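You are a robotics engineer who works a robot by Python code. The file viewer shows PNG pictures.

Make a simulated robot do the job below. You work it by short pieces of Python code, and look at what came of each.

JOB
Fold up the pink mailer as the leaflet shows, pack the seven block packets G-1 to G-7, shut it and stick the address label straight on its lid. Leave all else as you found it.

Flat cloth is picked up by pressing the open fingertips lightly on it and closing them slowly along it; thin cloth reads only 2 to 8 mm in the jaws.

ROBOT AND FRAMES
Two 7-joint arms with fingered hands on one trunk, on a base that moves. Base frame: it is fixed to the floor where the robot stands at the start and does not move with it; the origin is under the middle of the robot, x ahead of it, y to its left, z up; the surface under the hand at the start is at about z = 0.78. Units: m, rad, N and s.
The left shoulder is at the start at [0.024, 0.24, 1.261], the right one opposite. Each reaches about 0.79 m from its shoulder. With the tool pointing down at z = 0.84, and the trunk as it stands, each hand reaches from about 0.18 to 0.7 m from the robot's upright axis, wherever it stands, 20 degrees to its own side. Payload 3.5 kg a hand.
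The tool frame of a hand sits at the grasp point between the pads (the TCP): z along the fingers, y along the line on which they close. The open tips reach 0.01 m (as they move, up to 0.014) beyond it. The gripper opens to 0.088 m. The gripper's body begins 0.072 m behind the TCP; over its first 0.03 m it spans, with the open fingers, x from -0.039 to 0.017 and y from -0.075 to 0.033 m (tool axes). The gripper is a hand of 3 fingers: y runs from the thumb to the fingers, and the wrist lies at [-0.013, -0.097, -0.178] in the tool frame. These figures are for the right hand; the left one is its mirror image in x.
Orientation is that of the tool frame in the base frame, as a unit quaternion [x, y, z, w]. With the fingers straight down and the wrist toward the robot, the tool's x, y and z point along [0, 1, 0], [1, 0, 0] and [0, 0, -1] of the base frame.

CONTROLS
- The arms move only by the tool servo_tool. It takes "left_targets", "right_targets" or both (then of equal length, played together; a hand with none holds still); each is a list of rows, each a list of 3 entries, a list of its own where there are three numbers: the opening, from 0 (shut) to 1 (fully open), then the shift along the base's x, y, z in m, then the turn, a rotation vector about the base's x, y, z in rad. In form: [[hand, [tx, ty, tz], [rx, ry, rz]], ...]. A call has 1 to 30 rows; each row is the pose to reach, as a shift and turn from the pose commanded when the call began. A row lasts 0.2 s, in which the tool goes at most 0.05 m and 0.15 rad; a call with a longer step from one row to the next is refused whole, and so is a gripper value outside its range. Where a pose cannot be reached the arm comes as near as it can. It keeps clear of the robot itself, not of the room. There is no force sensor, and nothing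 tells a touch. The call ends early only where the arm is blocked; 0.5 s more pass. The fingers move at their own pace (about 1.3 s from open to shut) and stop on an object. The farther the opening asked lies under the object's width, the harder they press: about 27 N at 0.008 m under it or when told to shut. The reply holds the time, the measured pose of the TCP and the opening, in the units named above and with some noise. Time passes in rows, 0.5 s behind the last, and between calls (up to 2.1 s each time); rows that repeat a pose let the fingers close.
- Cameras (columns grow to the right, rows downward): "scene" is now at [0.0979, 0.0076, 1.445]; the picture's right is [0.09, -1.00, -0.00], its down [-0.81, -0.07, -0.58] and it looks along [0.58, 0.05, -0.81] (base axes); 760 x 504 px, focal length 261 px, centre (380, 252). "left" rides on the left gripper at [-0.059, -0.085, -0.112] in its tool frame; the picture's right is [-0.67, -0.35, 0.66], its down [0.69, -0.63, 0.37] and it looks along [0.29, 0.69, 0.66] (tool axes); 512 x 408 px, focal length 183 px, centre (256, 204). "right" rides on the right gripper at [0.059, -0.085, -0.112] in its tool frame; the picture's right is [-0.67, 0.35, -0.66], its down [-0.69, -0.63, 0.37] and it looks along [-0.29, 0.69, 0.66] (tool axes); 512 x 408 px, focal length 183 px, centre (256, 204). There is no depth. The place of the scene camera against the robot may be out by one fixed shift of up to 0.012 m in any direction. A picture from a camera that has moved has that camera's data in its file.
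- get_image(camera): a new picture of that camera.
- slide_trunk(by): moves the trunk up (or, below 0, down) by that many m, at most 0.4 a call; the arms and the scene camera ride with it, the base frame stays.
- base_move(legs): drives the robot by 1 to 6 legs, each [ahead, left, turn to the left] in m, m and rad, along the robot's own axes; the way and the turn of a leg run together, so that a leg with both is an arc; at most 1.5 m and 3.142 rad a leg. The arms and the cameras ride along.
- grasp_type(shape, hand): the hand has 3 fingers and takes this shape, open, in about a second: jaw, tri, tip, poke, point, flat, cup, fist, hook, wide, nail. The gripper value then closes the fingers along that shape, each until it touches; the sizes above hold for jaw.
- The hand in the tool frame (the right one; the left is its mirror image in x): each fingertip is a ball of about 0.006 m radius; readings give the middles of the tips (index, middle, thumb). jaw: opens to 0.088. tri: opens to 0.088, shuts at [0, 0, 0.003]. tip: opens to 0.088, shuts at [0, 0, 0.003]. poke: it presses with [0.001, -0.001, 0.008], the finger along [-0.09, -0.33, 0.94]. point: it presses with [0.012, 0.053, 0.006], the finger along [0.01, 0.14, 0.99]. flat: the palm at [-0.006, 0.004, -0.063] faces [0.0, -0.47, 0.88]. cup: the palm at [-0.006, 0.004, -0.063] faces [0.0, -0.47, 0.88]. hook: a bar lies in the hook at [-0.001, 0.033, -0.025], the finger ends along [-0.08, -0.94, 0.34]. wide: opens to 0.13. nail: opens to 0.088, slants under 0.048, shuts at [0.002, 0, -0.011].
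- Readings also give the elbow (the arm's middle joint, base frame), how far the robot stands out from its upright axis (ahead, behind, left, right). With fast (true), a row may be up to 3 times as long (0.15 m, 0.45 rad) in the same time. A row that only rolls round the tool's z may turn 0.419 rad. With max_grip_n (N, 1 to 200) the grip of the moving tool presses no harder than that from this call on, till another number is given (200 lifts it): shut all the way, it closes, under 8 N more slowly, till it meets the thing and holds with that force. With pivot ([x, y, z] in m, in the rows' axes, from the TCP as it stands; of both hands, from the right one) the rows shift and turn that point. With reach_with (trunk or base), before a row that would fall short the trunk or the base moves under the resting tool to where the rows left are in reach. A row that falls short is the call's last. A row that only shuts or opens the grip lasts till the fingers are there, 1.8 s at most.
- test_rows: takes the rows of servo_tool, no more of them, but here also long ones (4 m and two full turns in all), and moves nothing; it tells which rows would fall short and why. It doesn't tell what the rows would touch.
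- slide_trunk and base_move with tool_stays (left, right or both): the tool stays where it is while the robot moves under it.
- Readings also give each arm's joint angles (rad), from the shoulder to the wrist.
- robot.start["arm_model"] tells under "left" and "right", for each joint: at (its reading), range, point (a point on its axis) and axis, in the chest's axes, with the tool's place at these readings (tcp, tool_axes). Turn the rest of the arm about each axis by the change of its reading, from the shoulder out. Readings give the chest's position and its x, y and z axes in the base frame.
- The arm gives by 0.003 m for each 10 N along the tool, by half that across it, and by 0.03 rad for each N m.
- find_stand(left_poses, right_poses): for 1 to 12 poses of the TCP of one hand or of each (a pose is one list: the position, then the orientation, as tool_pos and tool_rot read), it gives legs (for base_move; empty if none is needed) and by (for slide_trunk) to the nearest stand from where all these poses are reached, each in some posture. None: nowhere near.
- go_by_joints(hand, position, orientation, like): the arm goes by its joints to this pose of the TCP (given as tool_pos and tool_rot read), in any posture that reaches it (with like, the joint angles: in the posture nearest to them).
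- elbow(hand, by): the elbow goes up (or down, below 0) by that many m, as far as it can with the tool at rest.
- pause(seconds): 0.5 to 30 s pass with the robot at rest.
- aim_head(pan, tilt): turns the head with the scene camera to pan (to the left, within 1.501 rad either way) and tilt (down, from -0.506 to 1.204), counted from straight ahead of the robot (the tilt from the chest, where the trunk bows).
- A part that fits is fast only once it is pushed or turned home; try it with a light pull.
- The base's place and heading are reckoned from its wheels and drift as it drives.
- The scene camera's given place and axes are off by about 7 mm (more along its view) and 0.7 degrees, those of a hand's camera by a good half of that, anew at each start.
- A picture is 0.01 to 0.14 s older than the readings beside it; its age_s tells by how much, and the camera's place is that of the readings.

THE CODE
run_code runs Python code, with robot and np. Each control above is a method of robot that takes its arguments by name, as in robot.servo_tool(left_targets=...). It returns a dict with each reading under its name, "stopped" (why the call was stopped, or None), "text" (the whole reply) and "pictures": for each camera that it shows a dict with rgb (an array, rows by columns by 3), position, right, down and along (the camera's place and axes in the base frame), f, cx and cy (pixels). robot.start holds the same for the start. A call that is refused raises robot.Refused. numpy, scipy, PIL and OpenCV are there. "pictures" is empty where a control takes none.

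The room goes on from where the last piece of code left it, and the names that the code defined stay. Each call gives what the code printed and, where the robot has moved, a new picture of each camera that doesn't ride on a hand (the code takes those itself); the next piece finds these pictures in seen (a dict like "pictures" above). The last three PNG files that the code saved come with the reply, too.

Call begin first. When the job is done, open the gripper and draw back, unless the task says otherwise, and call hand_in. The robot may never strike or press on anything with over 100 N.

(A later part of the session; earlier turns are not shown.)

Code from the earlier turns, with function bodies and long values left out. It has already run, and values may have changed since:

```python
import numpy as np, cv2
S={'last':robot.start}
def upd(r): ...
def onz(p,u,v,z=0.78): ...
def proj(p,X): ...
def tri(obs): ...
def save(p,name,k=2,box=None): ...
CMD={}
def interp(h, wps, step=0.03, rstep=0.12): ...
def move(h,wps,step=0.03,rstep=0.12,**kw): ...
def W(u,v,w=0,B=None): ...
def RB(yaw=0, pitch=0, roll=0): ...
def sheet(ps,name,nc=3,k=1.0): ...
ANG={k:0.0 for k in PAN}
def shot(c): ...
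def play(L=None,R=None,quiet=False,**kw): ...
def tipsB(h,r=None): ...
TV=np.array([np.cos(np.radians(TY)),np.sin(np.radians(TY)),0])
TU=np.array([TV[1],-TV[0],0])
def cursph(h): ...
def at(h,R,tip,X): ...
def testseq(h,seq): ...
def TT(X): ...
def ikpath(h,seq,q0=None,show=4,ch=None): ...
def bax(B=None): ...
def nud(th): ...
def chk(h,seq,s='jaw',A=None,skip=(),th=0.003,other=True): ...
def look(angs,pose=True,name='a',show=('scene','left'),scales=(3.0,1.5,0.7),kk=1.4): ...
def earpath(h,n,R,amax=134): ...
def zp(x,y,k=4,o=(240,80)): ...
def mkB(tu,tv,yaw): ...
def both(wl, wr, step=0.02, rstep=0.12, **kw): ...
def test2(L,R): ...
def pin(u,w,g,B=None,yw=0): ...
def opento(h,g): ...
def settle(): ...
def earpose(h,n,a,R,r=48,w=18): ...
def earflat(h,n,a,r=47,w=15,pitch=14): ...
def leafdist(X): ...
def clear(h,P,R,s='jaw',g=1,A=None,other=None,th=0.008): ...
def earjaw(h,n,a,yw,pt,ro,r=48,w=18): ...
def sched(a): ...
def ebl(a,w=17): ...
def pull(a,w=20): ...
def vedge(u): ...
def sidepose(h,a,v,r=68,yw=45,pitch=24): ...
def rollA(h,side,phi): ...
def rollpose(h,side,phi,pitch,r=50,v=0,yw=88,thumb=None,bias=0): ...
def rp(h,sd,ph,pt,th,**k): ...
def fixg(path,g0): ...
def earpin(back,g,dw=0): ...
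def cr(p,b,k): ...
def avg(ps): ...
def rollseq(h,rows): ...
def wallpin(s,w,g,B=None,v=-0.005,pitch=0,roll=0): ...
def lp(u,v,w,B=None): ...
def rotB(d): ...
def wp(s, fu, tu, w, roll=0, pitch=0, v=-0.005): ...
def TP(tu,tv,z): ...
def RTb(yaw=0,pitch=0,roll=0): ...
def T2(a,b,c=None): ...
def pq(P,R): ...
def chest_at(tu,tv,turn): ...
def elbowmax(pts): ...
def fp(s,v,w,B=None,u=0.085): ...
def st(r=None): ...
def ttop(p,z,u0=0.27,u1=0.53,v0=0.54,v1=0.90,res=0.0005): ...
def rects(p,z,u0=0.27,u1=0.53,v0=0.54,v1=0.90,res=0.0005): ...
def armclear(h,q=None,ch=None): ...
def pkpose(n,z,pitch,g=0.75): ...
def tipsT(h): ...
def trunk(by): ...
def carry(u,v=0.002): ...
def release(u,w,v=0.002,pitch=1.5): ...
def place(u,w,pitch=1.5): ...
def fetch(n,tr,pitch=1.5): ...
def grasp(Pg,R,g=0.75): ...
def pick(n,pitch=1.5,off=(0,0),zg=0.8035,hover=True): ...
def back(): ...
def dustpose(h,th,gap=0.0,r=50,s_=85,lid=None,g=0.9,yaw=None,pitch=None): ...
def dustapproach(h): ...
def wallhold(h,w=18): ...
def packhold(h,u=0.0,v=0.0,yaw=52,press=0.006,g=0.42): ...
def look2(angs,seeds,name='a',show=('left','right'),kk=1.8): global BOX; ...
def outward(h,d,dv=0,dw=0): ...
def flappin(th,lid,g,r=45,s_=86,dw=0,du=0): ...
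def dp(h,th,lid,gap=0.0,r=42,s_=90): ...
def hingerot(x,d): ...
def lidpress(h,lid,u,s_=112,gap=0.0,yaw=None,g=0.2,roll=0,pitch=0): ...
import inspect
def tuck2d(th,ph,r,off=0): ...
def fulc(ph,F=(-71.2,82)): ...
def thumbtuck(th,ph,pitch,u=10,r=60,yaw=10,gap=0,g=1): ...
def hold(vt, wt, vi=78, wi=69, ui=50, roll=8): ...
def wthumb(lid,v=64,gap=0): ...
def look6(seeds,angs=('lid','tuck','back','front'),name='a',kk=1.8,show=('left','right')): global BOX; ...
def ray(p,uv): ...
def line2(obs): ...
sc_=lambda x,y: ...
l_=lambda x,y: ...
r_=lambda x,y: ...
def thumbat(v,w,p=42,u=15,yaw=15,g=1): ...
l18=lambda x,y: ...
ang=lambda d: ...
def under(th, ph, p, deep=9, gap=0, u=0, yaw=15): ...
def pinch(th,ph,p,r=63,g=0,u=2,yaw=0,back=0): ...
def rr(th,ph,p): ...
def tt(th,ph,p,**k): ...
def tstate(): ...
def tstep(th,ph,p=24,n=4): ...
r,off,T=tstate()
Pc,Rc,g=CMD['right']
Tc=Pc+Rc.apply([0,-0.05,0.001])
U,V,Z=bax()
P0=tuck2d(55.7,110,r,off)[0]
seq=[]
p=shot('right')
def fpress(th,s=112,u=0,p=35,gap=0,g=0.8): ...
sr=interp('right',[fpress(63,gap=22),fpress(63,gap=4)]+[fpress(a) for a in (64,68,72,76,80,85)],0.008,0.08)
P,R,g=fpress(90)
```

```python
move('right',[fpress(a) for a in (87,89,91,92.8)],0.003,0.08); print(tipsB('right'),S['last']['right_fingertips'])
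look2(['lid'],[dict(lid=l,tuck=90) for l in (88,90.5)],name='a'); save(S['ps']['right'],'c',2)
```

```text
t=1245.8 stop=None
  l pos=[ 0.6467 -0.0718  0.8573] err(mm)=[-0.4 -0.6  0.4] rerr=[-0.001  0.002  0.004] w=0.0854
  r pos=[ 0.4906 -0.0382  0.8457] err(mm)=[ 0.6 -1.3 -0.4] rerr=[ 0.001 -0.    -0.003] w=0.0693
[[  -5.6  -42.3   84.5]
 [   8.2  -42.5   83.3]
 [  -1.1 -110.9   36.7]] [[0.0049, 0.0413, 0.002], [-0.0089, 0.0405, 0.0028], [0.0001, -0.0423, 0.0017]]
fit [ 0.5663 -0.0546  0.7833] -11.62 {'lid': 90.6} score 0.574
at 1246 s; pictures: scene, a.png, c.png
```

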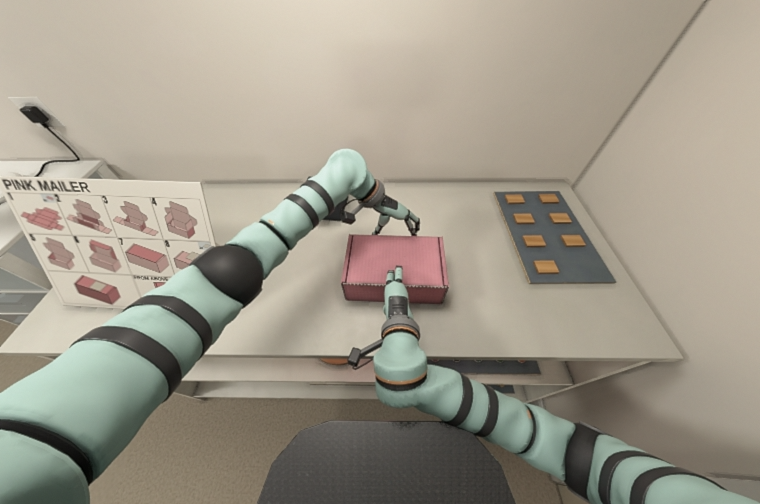

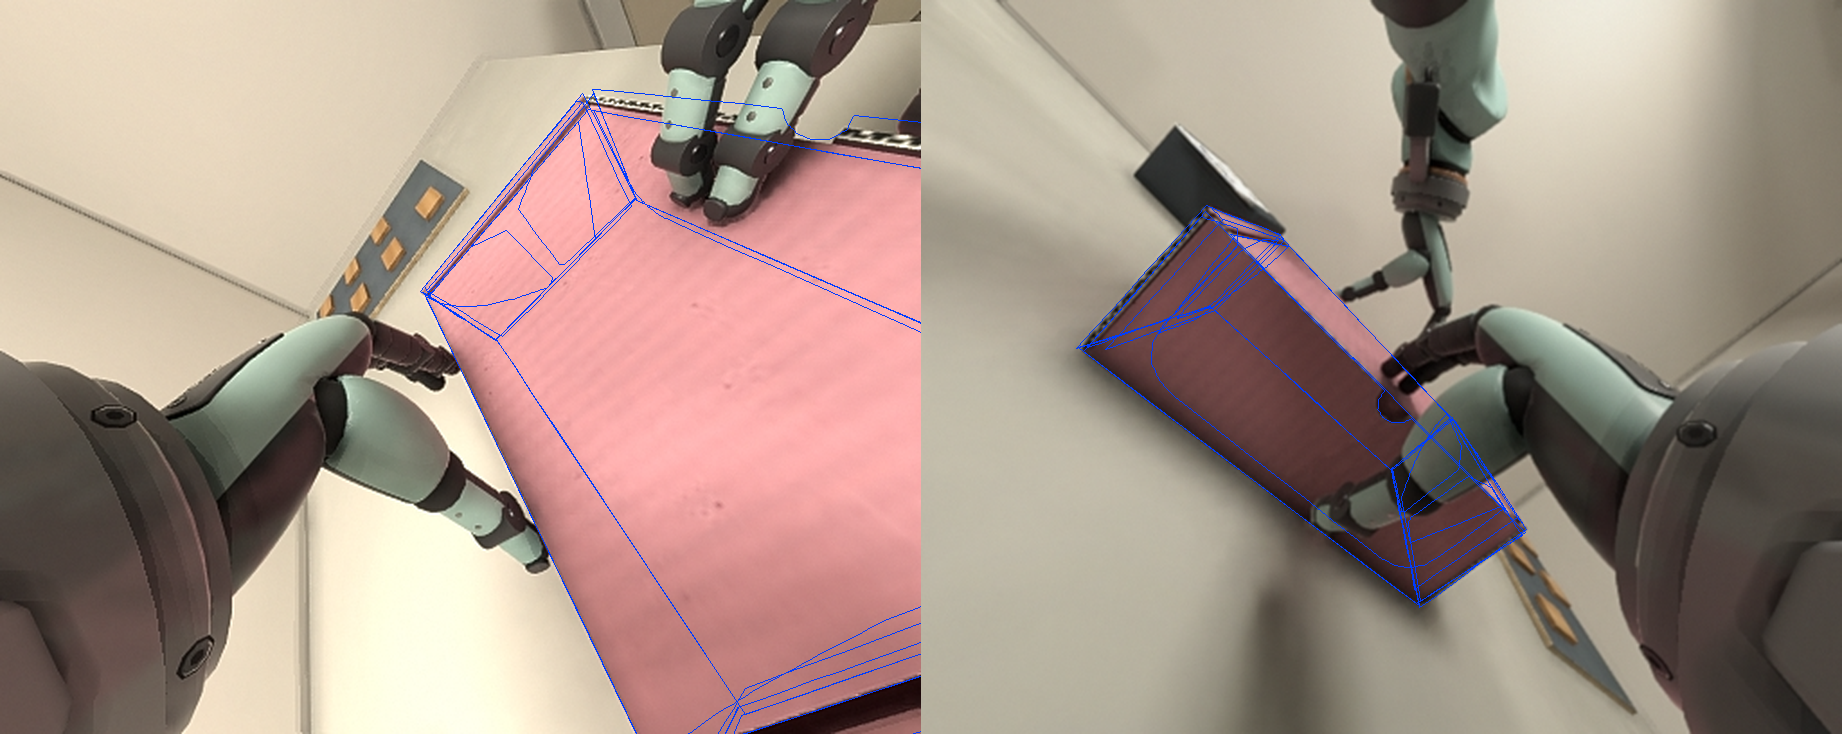

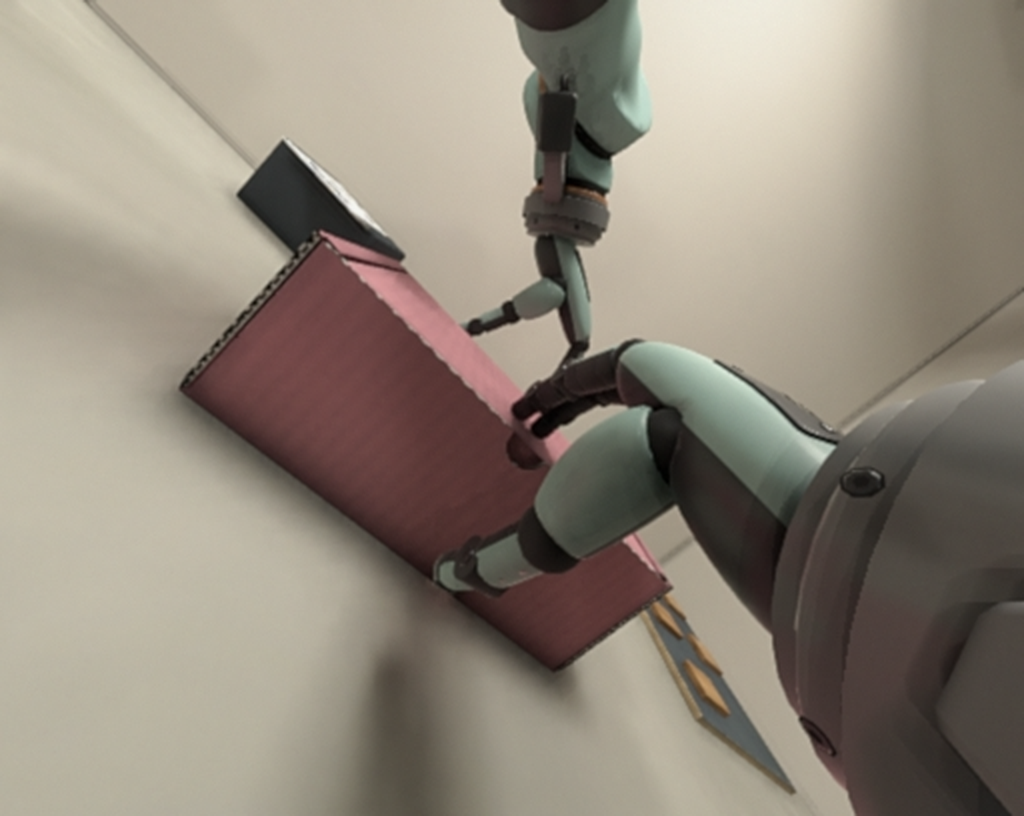

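```python
ANG.update(lid=90.3,tuck=90,front=88.5)
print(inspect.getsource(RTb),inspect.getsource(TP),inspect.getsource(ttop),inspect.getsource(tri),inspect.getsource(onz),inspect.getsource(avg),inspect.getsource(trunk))
P,R,g=CMD['left']
wps=[(P+[0,0,0.03]+0.002*TV,R,1),(TP(-0.10,0.63,0.93),RTb(-70,5),1),(TP(-0.22,0.66,0.94),RTb(-30,20),0.8)]
sl=interp('left',wps,0.025,0.1); print(chk('left',sl,th=0.015)); q=ikpath('left',sl); print(armclear('left',q))
if testseq('left',sl):
    play(L=sl); st(); p=shot('left'); S['d1']=p; save(p,'a',2.5); ps=shot('scene'); S['d0']=ps
```

```text
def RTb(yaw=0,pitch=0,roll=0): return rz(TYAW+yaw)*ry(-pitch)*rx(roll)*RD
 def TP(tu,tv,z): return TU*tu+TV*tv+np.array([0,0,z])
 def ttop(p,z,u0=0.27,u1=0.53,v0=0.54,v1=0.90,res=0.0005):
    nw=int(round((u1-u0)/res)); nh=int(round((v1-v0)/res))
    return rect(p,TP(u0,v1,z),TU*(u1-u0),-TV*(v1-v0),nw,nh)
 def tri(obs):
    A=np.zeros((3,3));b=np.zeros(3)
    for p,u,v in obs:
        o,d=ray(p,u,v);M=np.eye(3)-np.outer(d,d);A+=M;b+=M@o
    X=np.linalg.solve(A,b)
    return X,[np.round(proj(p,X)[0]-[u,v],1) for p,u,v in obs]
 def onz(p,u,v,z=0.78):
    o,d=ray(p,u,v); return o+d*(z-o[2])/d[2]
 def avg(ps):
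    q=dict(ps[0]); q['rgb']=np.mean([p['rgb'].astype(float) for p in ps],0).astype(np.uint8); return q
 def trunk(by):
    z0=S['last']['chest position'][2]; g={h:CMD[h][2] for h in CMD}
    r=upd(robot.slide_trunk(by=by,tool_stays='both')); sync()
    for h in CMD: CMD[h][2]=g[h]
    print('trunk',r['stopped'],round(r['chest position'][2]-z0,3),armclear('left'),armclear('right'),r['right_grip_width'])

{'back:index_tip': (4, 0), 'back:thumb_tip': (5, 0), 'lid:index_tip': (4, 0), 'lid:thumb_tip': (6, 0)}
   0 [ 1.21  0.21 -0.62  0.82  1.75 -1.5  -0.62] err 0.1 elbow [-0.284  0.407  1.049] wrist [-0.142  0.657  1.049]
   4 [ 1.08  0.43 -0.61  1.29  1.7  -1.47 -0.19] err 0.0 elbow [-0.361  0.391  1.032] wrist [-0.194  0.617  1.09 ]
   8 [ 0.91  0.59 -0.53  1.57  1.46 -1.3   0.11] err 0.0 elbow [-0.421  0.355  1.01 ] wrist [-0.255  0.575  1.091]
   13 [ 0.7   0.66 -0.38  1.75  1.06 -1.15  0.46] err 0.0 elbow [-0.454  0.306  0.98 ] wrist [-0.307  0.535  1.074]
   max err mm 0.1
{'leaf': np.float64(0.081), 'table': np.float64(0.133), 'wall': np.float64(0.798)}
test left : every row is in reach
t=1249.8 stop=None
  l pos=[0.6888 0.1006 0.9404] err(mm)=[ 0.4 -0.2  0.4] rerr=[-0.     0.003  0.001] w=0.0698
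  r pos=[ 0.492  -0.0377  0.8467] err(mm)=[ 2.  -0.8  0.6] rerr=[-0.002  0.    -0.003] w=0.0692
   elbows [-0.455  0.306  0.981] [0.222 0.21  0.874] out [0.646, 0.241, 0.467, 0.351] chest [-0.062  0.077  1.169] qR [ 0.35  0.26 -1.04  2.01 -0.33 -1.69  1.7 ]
at 1250 s; pictures: scene, a.png
```

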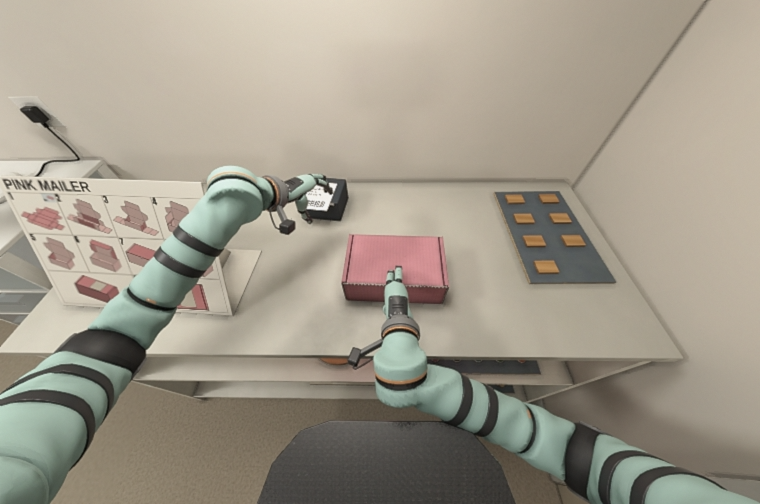

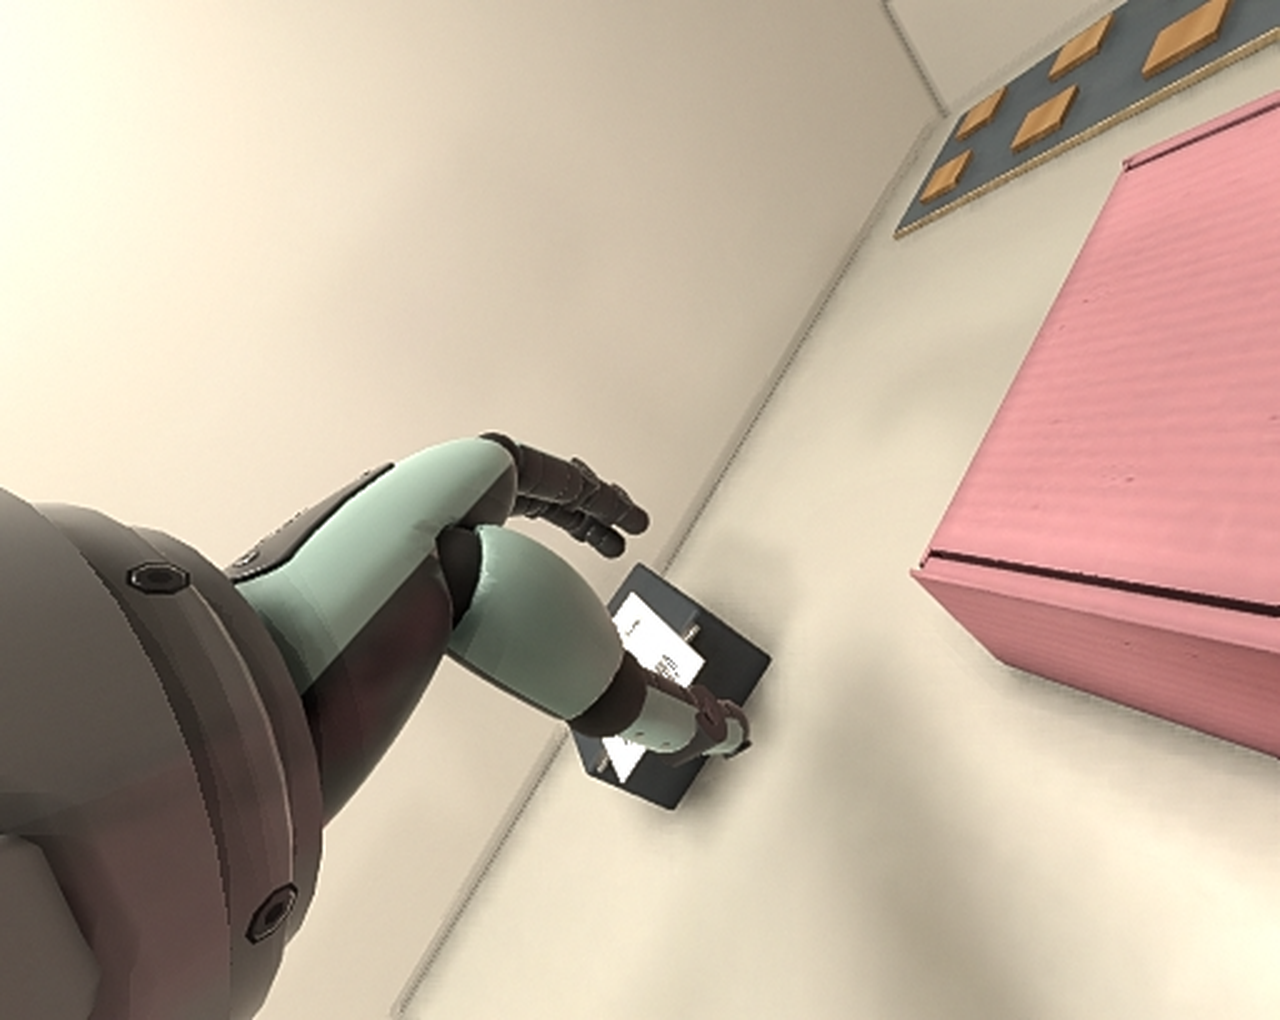

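```python
def ray(p,u,v=None):
    if v is None: u,v=u
    d=np.array(p['along'])+np.array(p['right'])*(u-p['cx'])/p['f']+np.array(p['down'])*(v-p['cy'])/p['f']; return np.array(p['position']),d/np.linalg.norm(d)
views=[(TP(-0.30,0.735,0.925),RTb(5,20),0.3),(TP(-0.29,0.70,0.87),RTb(10,50),0.3)]
for v in views:
    q=ikpath('left',[v],show=1); print(armclear('left',q),clear('left',*v[:2],'jaw',v[2]))
```

```text
   0 [ 0.77  0.49 -0.3   1.5   0.52 -1.29  0.94] err 0.2 elbow [-0.407  0.331  0.972] wrist [-0.299  0.582  1.059]
   max err mm 0.2
{'leaf': np.float64(0.058), 'table': np.float64(0.119), 'wall': np.float64(0.798)} {}
   0 [ 0.37 -0.02  0.02  1.54 -0.69 -0.41  0.86] err 0.0 elbow [-0.289  0.217  0.88 ] wrist [-0.268  0.502  0.91 ]
   max err mm 0.0
{'leaf': np.float64(0.093), 'table': np.float64(0.049), 'wall': np.float64(0.785)} {}
at 1250 s; pictures: none, as the robot has not moved
```

```python
sl=interp('left',[views[0]],0.02,0.1)
if testseq('left',sl):
    play(L=sl); st(); print(armclear('left'))
    p=avg([shot('left') for _ in range(4)]); S['d2']=p; save(p,'a',2.5)
    ps=avg([shot('scene') for _ in range(4)]); S['d0']=ps; sheet([cr(ps,(280,160,370,240),10)],'b',1)
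```

```text
test left : every row is in reach
t=1251.7 stop=None
  l pos=[0.7766 0.1642 0.9246] err(mm)=[ 0.4 -2.3 -0.4] rerr=[-0.006  0.006  0.002] w=0.0254
  r pos=[ 0.492  -0.038   0.8467] err(mm)=[ 2.  -1.1  0.6] rerr=[ 0.001  0.    -0.002] w=0.0689
   elbows [-0.406  0.332  0.972] [0.222 0.21  0.874] out [0.709, 0.241, 0.415, 0.351] chest [-0.061  0.077  1.169] qR [ 0.35  0.26 -1.04  2.01 -0.33 -1.69  1.7 ]
{'leaf': np.float64(0.06), 'table': np.float64(0.12), 'wall': np.float64(0.798)}
at 1252 s; pictures: scene, a.png, b.png
```

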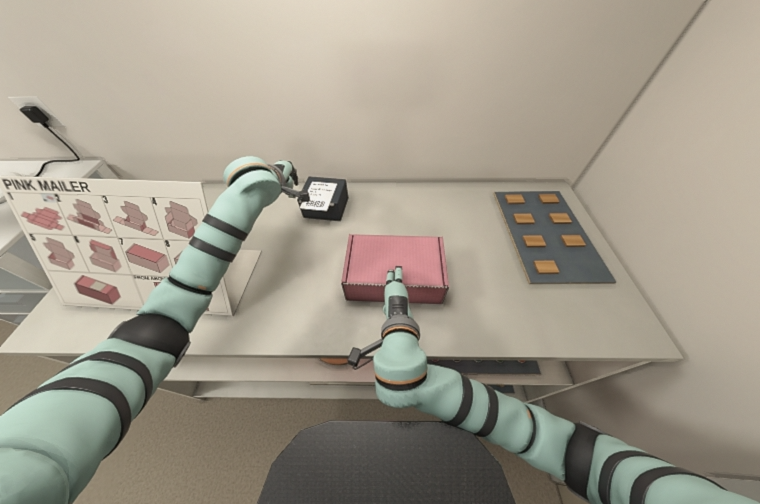

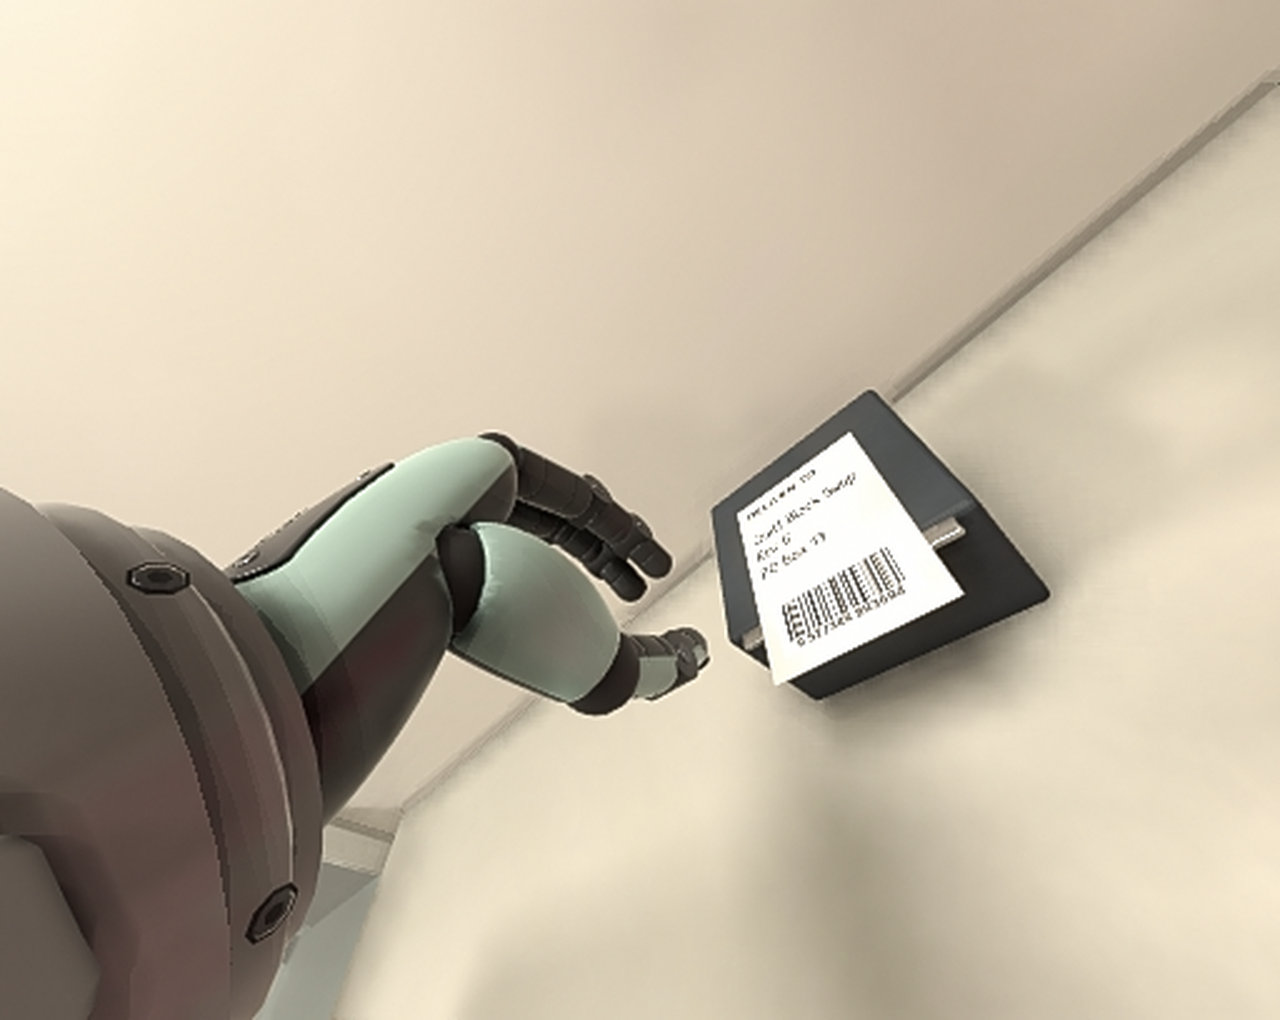

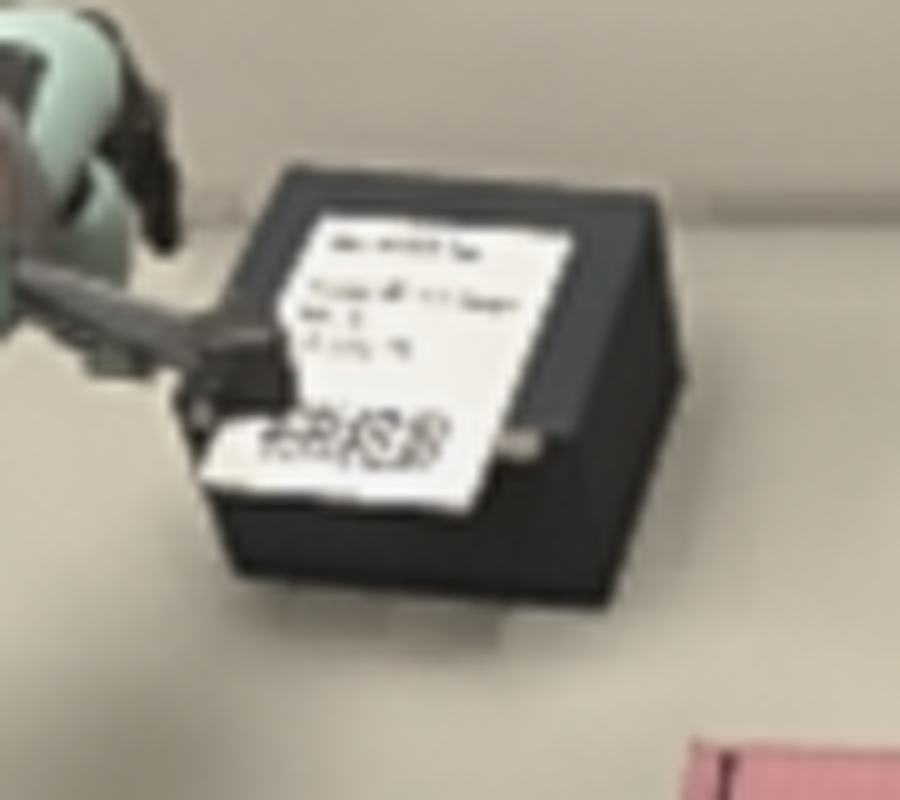

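```python
v2=(TP(-0.275,0.705,0.865),RTb(12,48),0.3)
sl=interp('left',[(TP(-0.29,0.69,0.91),RTb(8,32),0.3),v2],0.02,0.08); q=ikpath('left',sl); print(armclear('left',q))
if testseq('left',sl):
    play(L=sl); st(); print(armclear('left'))
    p=avg([shot('left') for _ in range(4)]); S['d3']=p; save(p,'a',2.5)
```

```text
0 [ 0.69  0.48 -0.31  1.6   0.4  -1.26  1.  ] err 0.0 elbow [-0.41   0.311  0.956] wrist [-0.292  0.559  1.043]
   2 [ 0.54  0.45 -0.33  1.74  0.14 -1.18  1.11] err 0.0 elbow [-0.409  0.272  0.927] wrist [-0.278  0.514  1.01 ]
   4 [ 0.5   0.39 -0.38  1.65 -0.22 -0.99  1.25] err 0.0 elbow [-0.393  0.259  0.912] wrist [-0.262  0.51   0.962]
   6 [ 0.47  0.3  -0.39  1.51 -0.65 -0.84  1.48] err 0.1 elbow [-0.369  0.25   0.901] wrist [-0.246  0.51   0.912]
   max err mm 0.1
{'leaf': np.float64(0.102), 'table': np.float64(0.058), 'wall': np.float64(0.763)}
test left : every row is in reach
t=1254.2 stop=None
  l pos=[0.7413 0.1472 0.8658] err(mm)=[-1.   0.1  0.8] rerr=[0.002 0.005 0.003] w=0.025
  r pos=[ 0.492  -0.038   0.8467] err(mm)=[ 2.  -1.1  0.6] rerr=[ 0.001  0.    -0.002] w=0.0688
   elbows [-0.37   0.249  0.898] [0.223 0.211 0.877] out [0.664, 0.241, 0.38, 0.351] chest [-0.062  0.077  1.168] qR [ 0.35  0.26 -1.04  2.01 -0.33 -1.69  1.69]
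{'leaf': np.float64(0.101), 'table': np.float64(0.059), 'wall': np.float64(0.764)}
at 1254 s; pictures: scene, a.png
```

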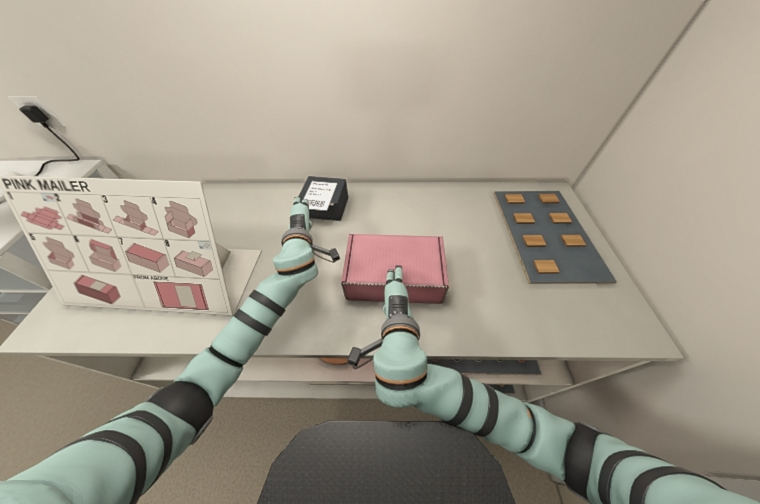

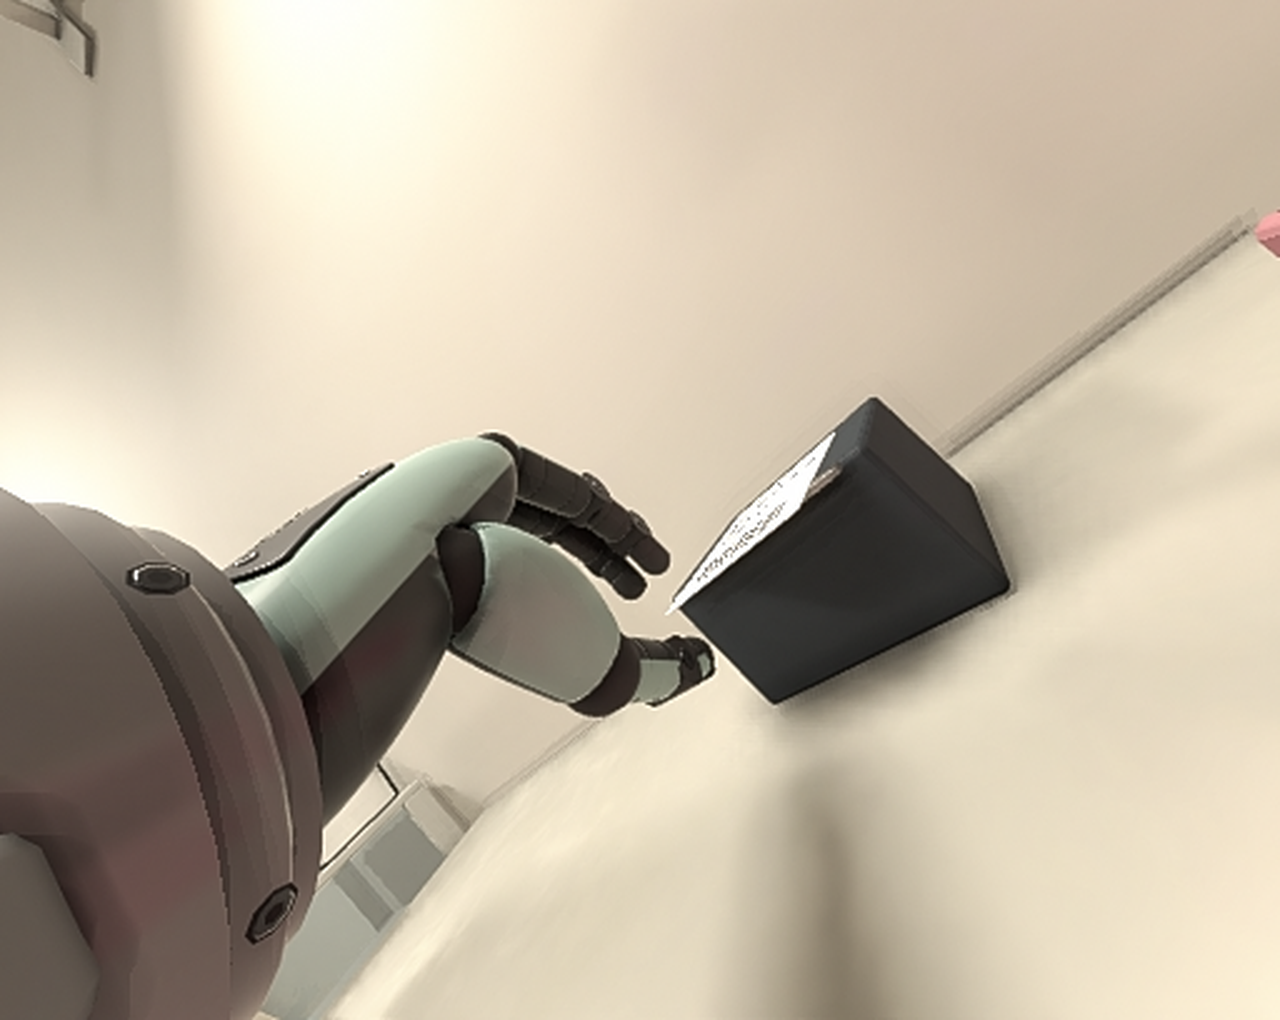

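```python
ps=avg([shot('scene') for _ in range(6)]); S['d0']=ps
sheet([cr(S['d2'],(270,145,430,290),7)],'a',1); sheet([cr(S['d3'],(255,150,415,295),7)],'b',1)
sheet([cr(ps,(150,240,240,320),12)],'c',1)
```

```text
at 1254 s; pictures: a.png, b.png, c.png
```

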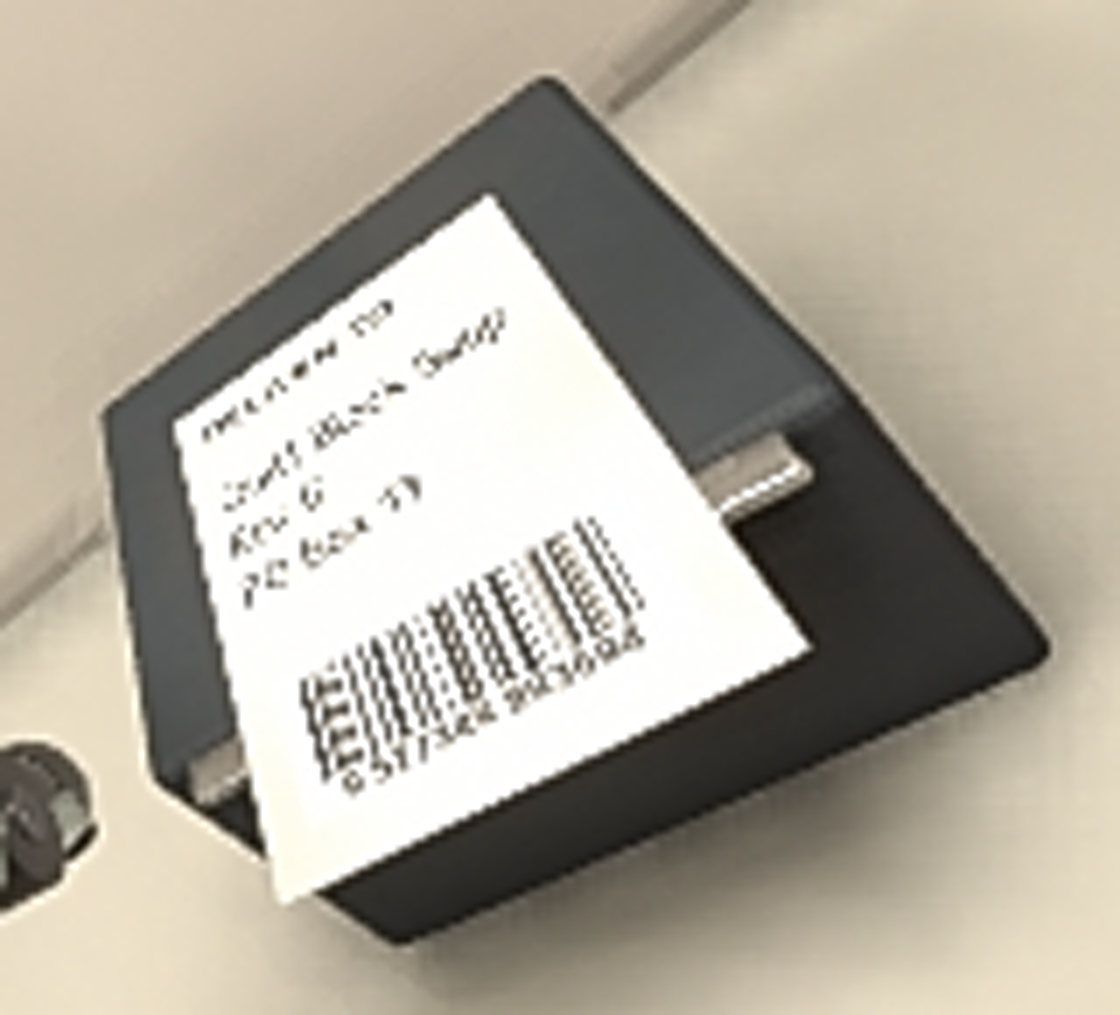

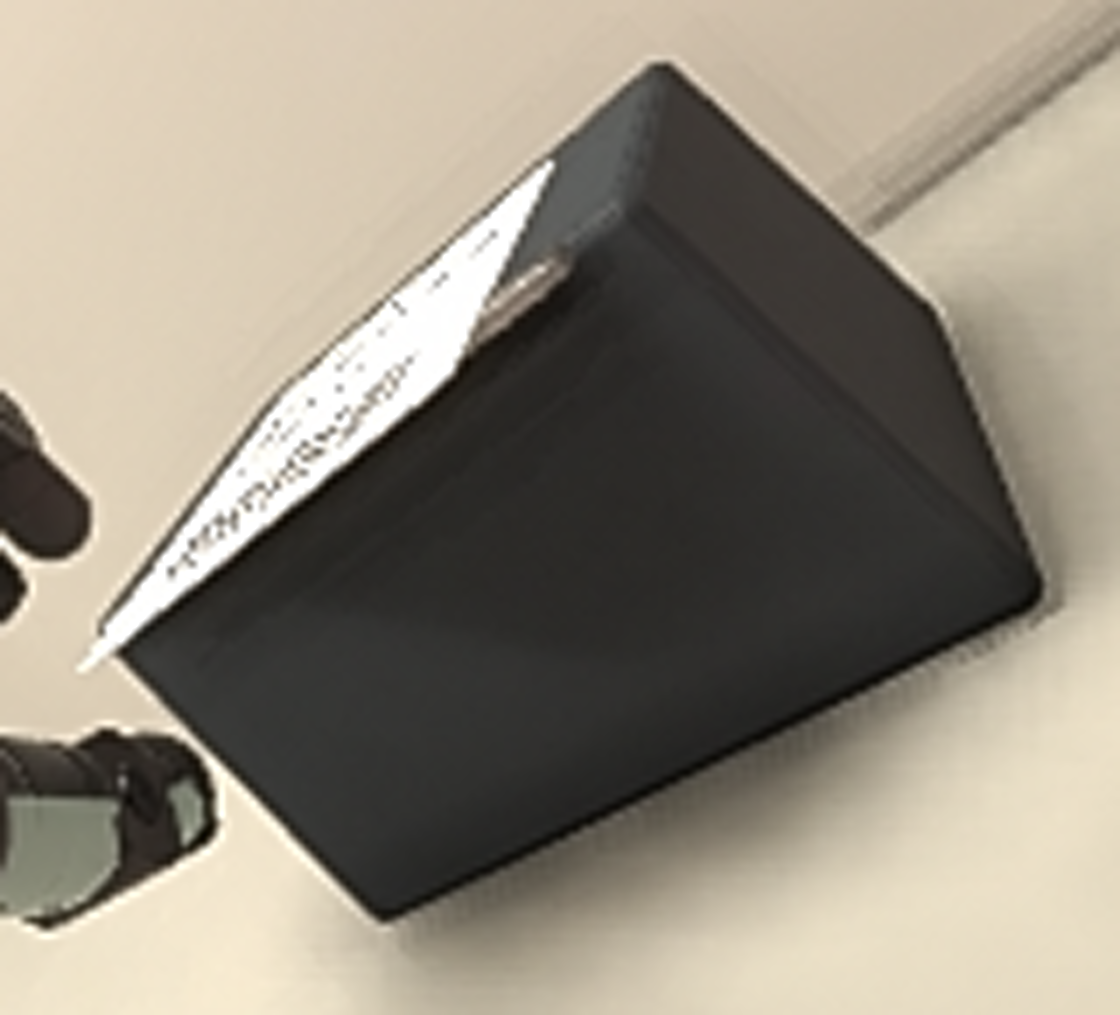

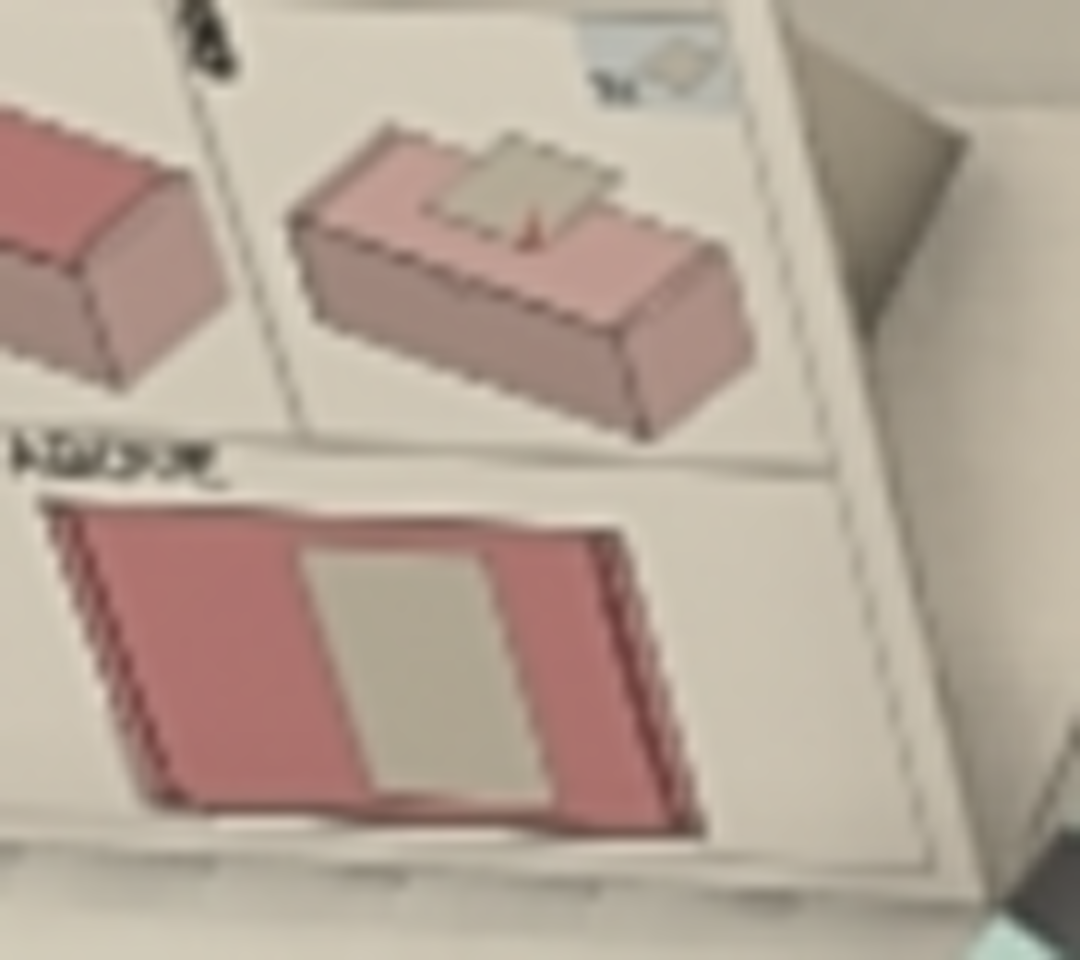

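```python
d2=lambda x,y:(S['d2'],270+x/7,145+y/7); d3=lambda x,y:(S['d3'],255+x/7,150+y/7); d1=lambda x,y:(S['d1'],x/2.5,y/2.5); d0=lambda x,y:(S['d0'],280+x/10,160+y/10)
pts={'BR':[d2(491,192),d3(555,158),d1(631,591)],'BL':[d2(172,424),d3(275,407)],'FR':[d2(812,650),d3(456,373),d1(705,661)],'FL':[d2(282,906),d3(76,674),d1(621,782)],
 'barR':[d2(812,468),d3(572,262)],'topFR':[d2(835,385),d3(625,203)],'topBR':[d2(548,72),d3(663,58)],'botFR':[d2(1053,660),d3(1045,600)],'botFL':[d2(398,947),d3(383,924)]}
LB={}
for k,o in pts.items():
    X,e=tri(o); LB[k]=X; print(k,np.round(TT(X),4),np.round([X@TU,X@TV,X[2]],4),e)
for a,b in (('FL','FR'),('BL','BR'),('FL','BL'),('FR','BR'),('botFL','botFR')):
    d=LB[b]-LB[a]; print(a,b,round(np.linalg.norm(d)*1000,1),'heading',round(np.degrees(np.arctan2(-d@TU,d@TV)),1),'dz',round(d[2]*1000,1))
for k,xy in dict(BR=(573,236),BL=(325,213),FR=(468,512),FL=(198,483)).items(): print(k,proj(S['d0'],LB[k])[0],d0(*xy)[1:])
```

```text
BR [-0.214  0.847  0.856] [-0.2142  0.8472  0.8557] [array([-0.6,  0.3]), array([ 0.1, -0.2]), array([ 0.3, -0.1])]
BL [-0.293  0.856  0.855] [-0.293   0.8557  0.8554] [array([-0.6,  1.1]), array([ 0.7, -1. ])]
FR [-0.228  0.731  0.855] [-0.2282  0.7314  0.855 ] [array([-0.2,  0.1]), array([-0.4,  0.7]), array([ 0.1, -0.6])]
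FL [-0.305  0.741  0.856] [-0.3049  0.7406  0.8557] [array([-0.7, -0.1]), array([-0.1, -0.1]), array([ 0.6, -0.1])]
barR [-0.213  0.755  0.853] [-0.2127  0.7551  0.8527] [array([ 0., -0.]), array([-0.,  0.])]
topFR [-0.204  0.764  0.853] [-0.2035  0.7639  0.8529] [array([-0.3,  0.4]), array([ 0.3, -0.4])]
topBR [-0.19   0.869  0.854] [-0.1896  0.8693  0.8539] [array([ 0.1, -0.1]), array([-0. ,  0.1])]
botFR [-0.203  0.762  0.78 ] [-0.2035  0.7623  0.7802] [array([ 0., -0.]), array([-0. ,  0.1])]
botFL [-0.321  0.777  0.78 ] [-0.3209  0.7772  0.7797] [array([ 0.1, -0.1]), array([-0.1,  0.1])]
FL FR 77.3 heading -96.8 dz -0.7
BL BR 79.3 heading -96.2 dz 0.3
FL BL 115.7 heading -5.9 dz -0.3
FR BR 116.6 heading -6.9 dz 0.7
botFL botFR 118.4 heading -97.3 dz 0.6
BR [337.5498 183.7004] (337.3, 183.6)
BL [311.9121 181.8753] (312.5, 181.3)
FR [327.3472 210.987 ] (326.8, 211.2)
FL [300.0665 208.3016] (299.8, 208.3)
at 1254 s; pictures: none, as the robot has not moved
```

```python
upd(robot.pause(seconds=20))
P,R,g=CMD['right']
sr=interp('right',[(P+[0,0,0.02],R,0.8),(W(0.06,-0.10,0.15),RB(20,38),0.6),(W(0.16,-0.06,0.14),RB(55,30),0.4)],0.02,0.1)
print(chk('right',sr,th=0.01)); ikpath('right',sr)
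if testseq('right',sr):
    play(R=sr); st()
    look2(['lid','front'],[dict(lid=l,tuck=90) for l in (85,88,90.5)],name='a',show=('scene','right')); save(S['ps']['right'],'c',2.5)
```

```text
{}
   0 [ 0.36  0.24 -1.02  2.06 -0.3  -1.72  1.65] err 0.0 elbow [0.218 0.212 0.878] wrist [-0.042  0.307  0.956]
   4 [ 0.39  0.62 -0.97  2.42 -0.09 -1.52  1.51] err 0.0 elbow [0.324 0.225 0.92 ] wrist [0.058 0.294 1.002]
   8 [ 0.35  1.05 -0.72  2.44  0.18 -0.86  1.23] err 0.0 elbow [0.422 0.21  1.008] wrist [0.164 0.337 1.021]
   12 [ 0.73  1.47 -1.07  2.19  0.36 -0.04  0.91] err 0.0 elbow [0.459 0.238 1.144] wrist [0.259 0.41  1.029]
   max err mm 0.2
test right : every row is in reach
t=1277.9 stop=None
  l pos=[0.7424 0.1466 0.8647] err(mm)=[ 0.1 -0.5 -0.3] rerr=[0.002 0.005 0.005] w=0.025
  r pos=[ 0.4748 -0.2014  0.9216] err(mm)=[-0.5 -2.2 -1.7] rerr=[-0.004  0.     0.001] w=0.033
   elbows [-0.37   0.249  0.898] [0.465 0.238 1.148] out [0.664, 0.241, 0.379, 0.593] chest [-0.061  0.077  1.168] qR [ 0.76  1.48 -1.1   2.2   0.08 -0.05  1.2 ]
fit [ 0.5666 -0.0548  0.7833] -11.74 {'lid': 93.6, 'front': 88.1} score 0.564
at 1278 s; pictures: scene, c.png
```

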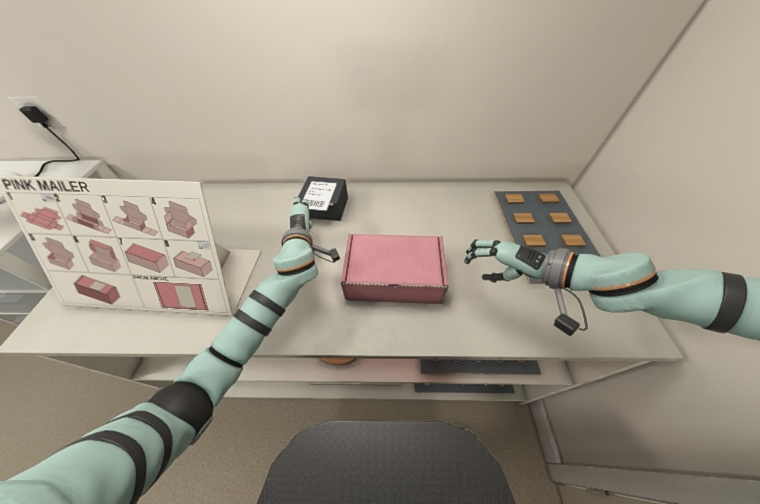

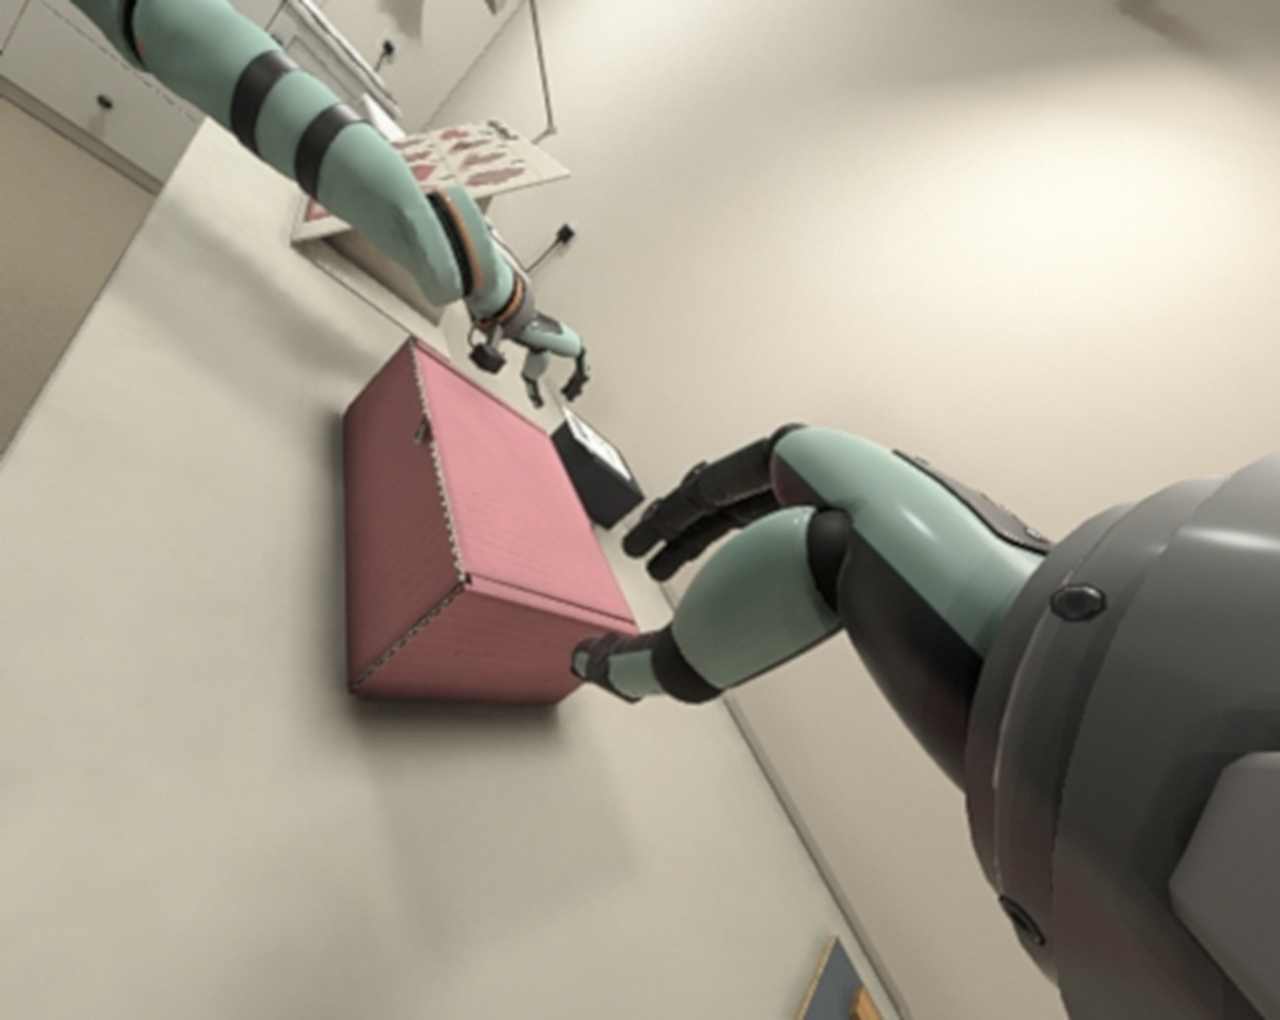

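```python
ANG.update(lid=90.2,front=88.3); print(armclear('right'))
for wps in ([(W(0.13,-0.07,0.14),RB(42,24),0.4),(W(0.13,-0.03,0.15),RB(50,10),0.4),(W(0.13,0.02,0.15),RB(68,8),0.4)],
            [(W(0.15,-0.05,0.14),RB(55,15),0.4),(W(0.13,0.02,0.15),RB(68,8),0.4)]):
    sr=interp('right',wps,0.02,0.08); q=ikpath('right',sr,show=6); print(armclear('right',q))
```

```text
{'leaf': np.float64(0.637), 'table': np.float64(0.196), 'wall': np.float64(0.038)}
   0 [ 0.77  1.46 -1.12  2.24  0.13 -0.19  1.25] err 0.0 elbow [0.457 0.244 1.144] wrist [0.244 0.402 1.033]
   2 [ 0.82  1.42 -1.14  2.33  0.25 -0.49  1.34] err 0.0 elbow [0.451 0.257 1.137] wrist [0.213 0.386 1.042]
   4 [ 0.98  1.39 -1.25  2.33  0.48 -0.6   1.27] err 0.0 elbow [0.441 0.281 1.149] wrist [0.195 0.399 1.058]
   6 [ 1.29  1.37 -1.47  2.21  0.84 -0.53  1.  ] err 0.0 elbow [0.424 0.31  1.186] wrist [0.19  0.439 1.081]
   8 [ 1.55  1.31 -1.72  2.06  1.26 -0.37  0.54] err 0.0 elbow [0.402 0.334 1.221] wrist [0.191 0.481 1.093]
   11 [ 1.5   1.21 -1.62  1.77  2.22 -0.53 -0.5 ] err 0.2 elbow [0.385 0.355 1.205] wrist [0.201 0.547 1.096]
   max err mm 0.2
{'leaf': np.float64(0.559), 'table': np.float64(0.26), 'wall': np.float64(0.112)}
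   0 [ 0.98  1.49 -1.32  2.2   0.14 -0.09  1.22] err 0.1 elbow [0.453 0.258 1.168] wrist [0.251 0.417 1.04 ]
   1 [ 1.2   1.49 -1.54  2.2   0.23 -0.13  1.22] err 0.0 elbow [0.444 0.275 1.191] wrist [0.242 0.424 1.051]
   2 [ 1.41  1.46 -1.74  2.19  0.33 -0.16  1.2 ] err 0.0 elbow [0.433 0.292 1.212] wrist [0.233 0.432 1.061]
   4 [ 1.77  1.33 -2.09  2.08  0.5  -0.06  1.11] err 0.0 elbow [0.397 0.329 1.255] wrist [0.218 0.467 1.077]
   5 [ 1.9   1.23 -2.23  1.98  0.51  0.07  1.09] err 0.1 elbow [0.37  0.349 1.276] wrist [0.213 0.493 1.083]
   7 [ 2.05  1.01 -2.42  1.76  0.44  0.35  1.11] err 0.0 elbow [0.313 0.381 1.302] wrist [0.201 0.547 1.096]
   max err mm 0.1
{'leaf': np.float64(0.559), 'table': np.float64(0.26), 'wall': np.float64(0.184)}
at 1278 s; pictures: none, as the robot has not moved
```

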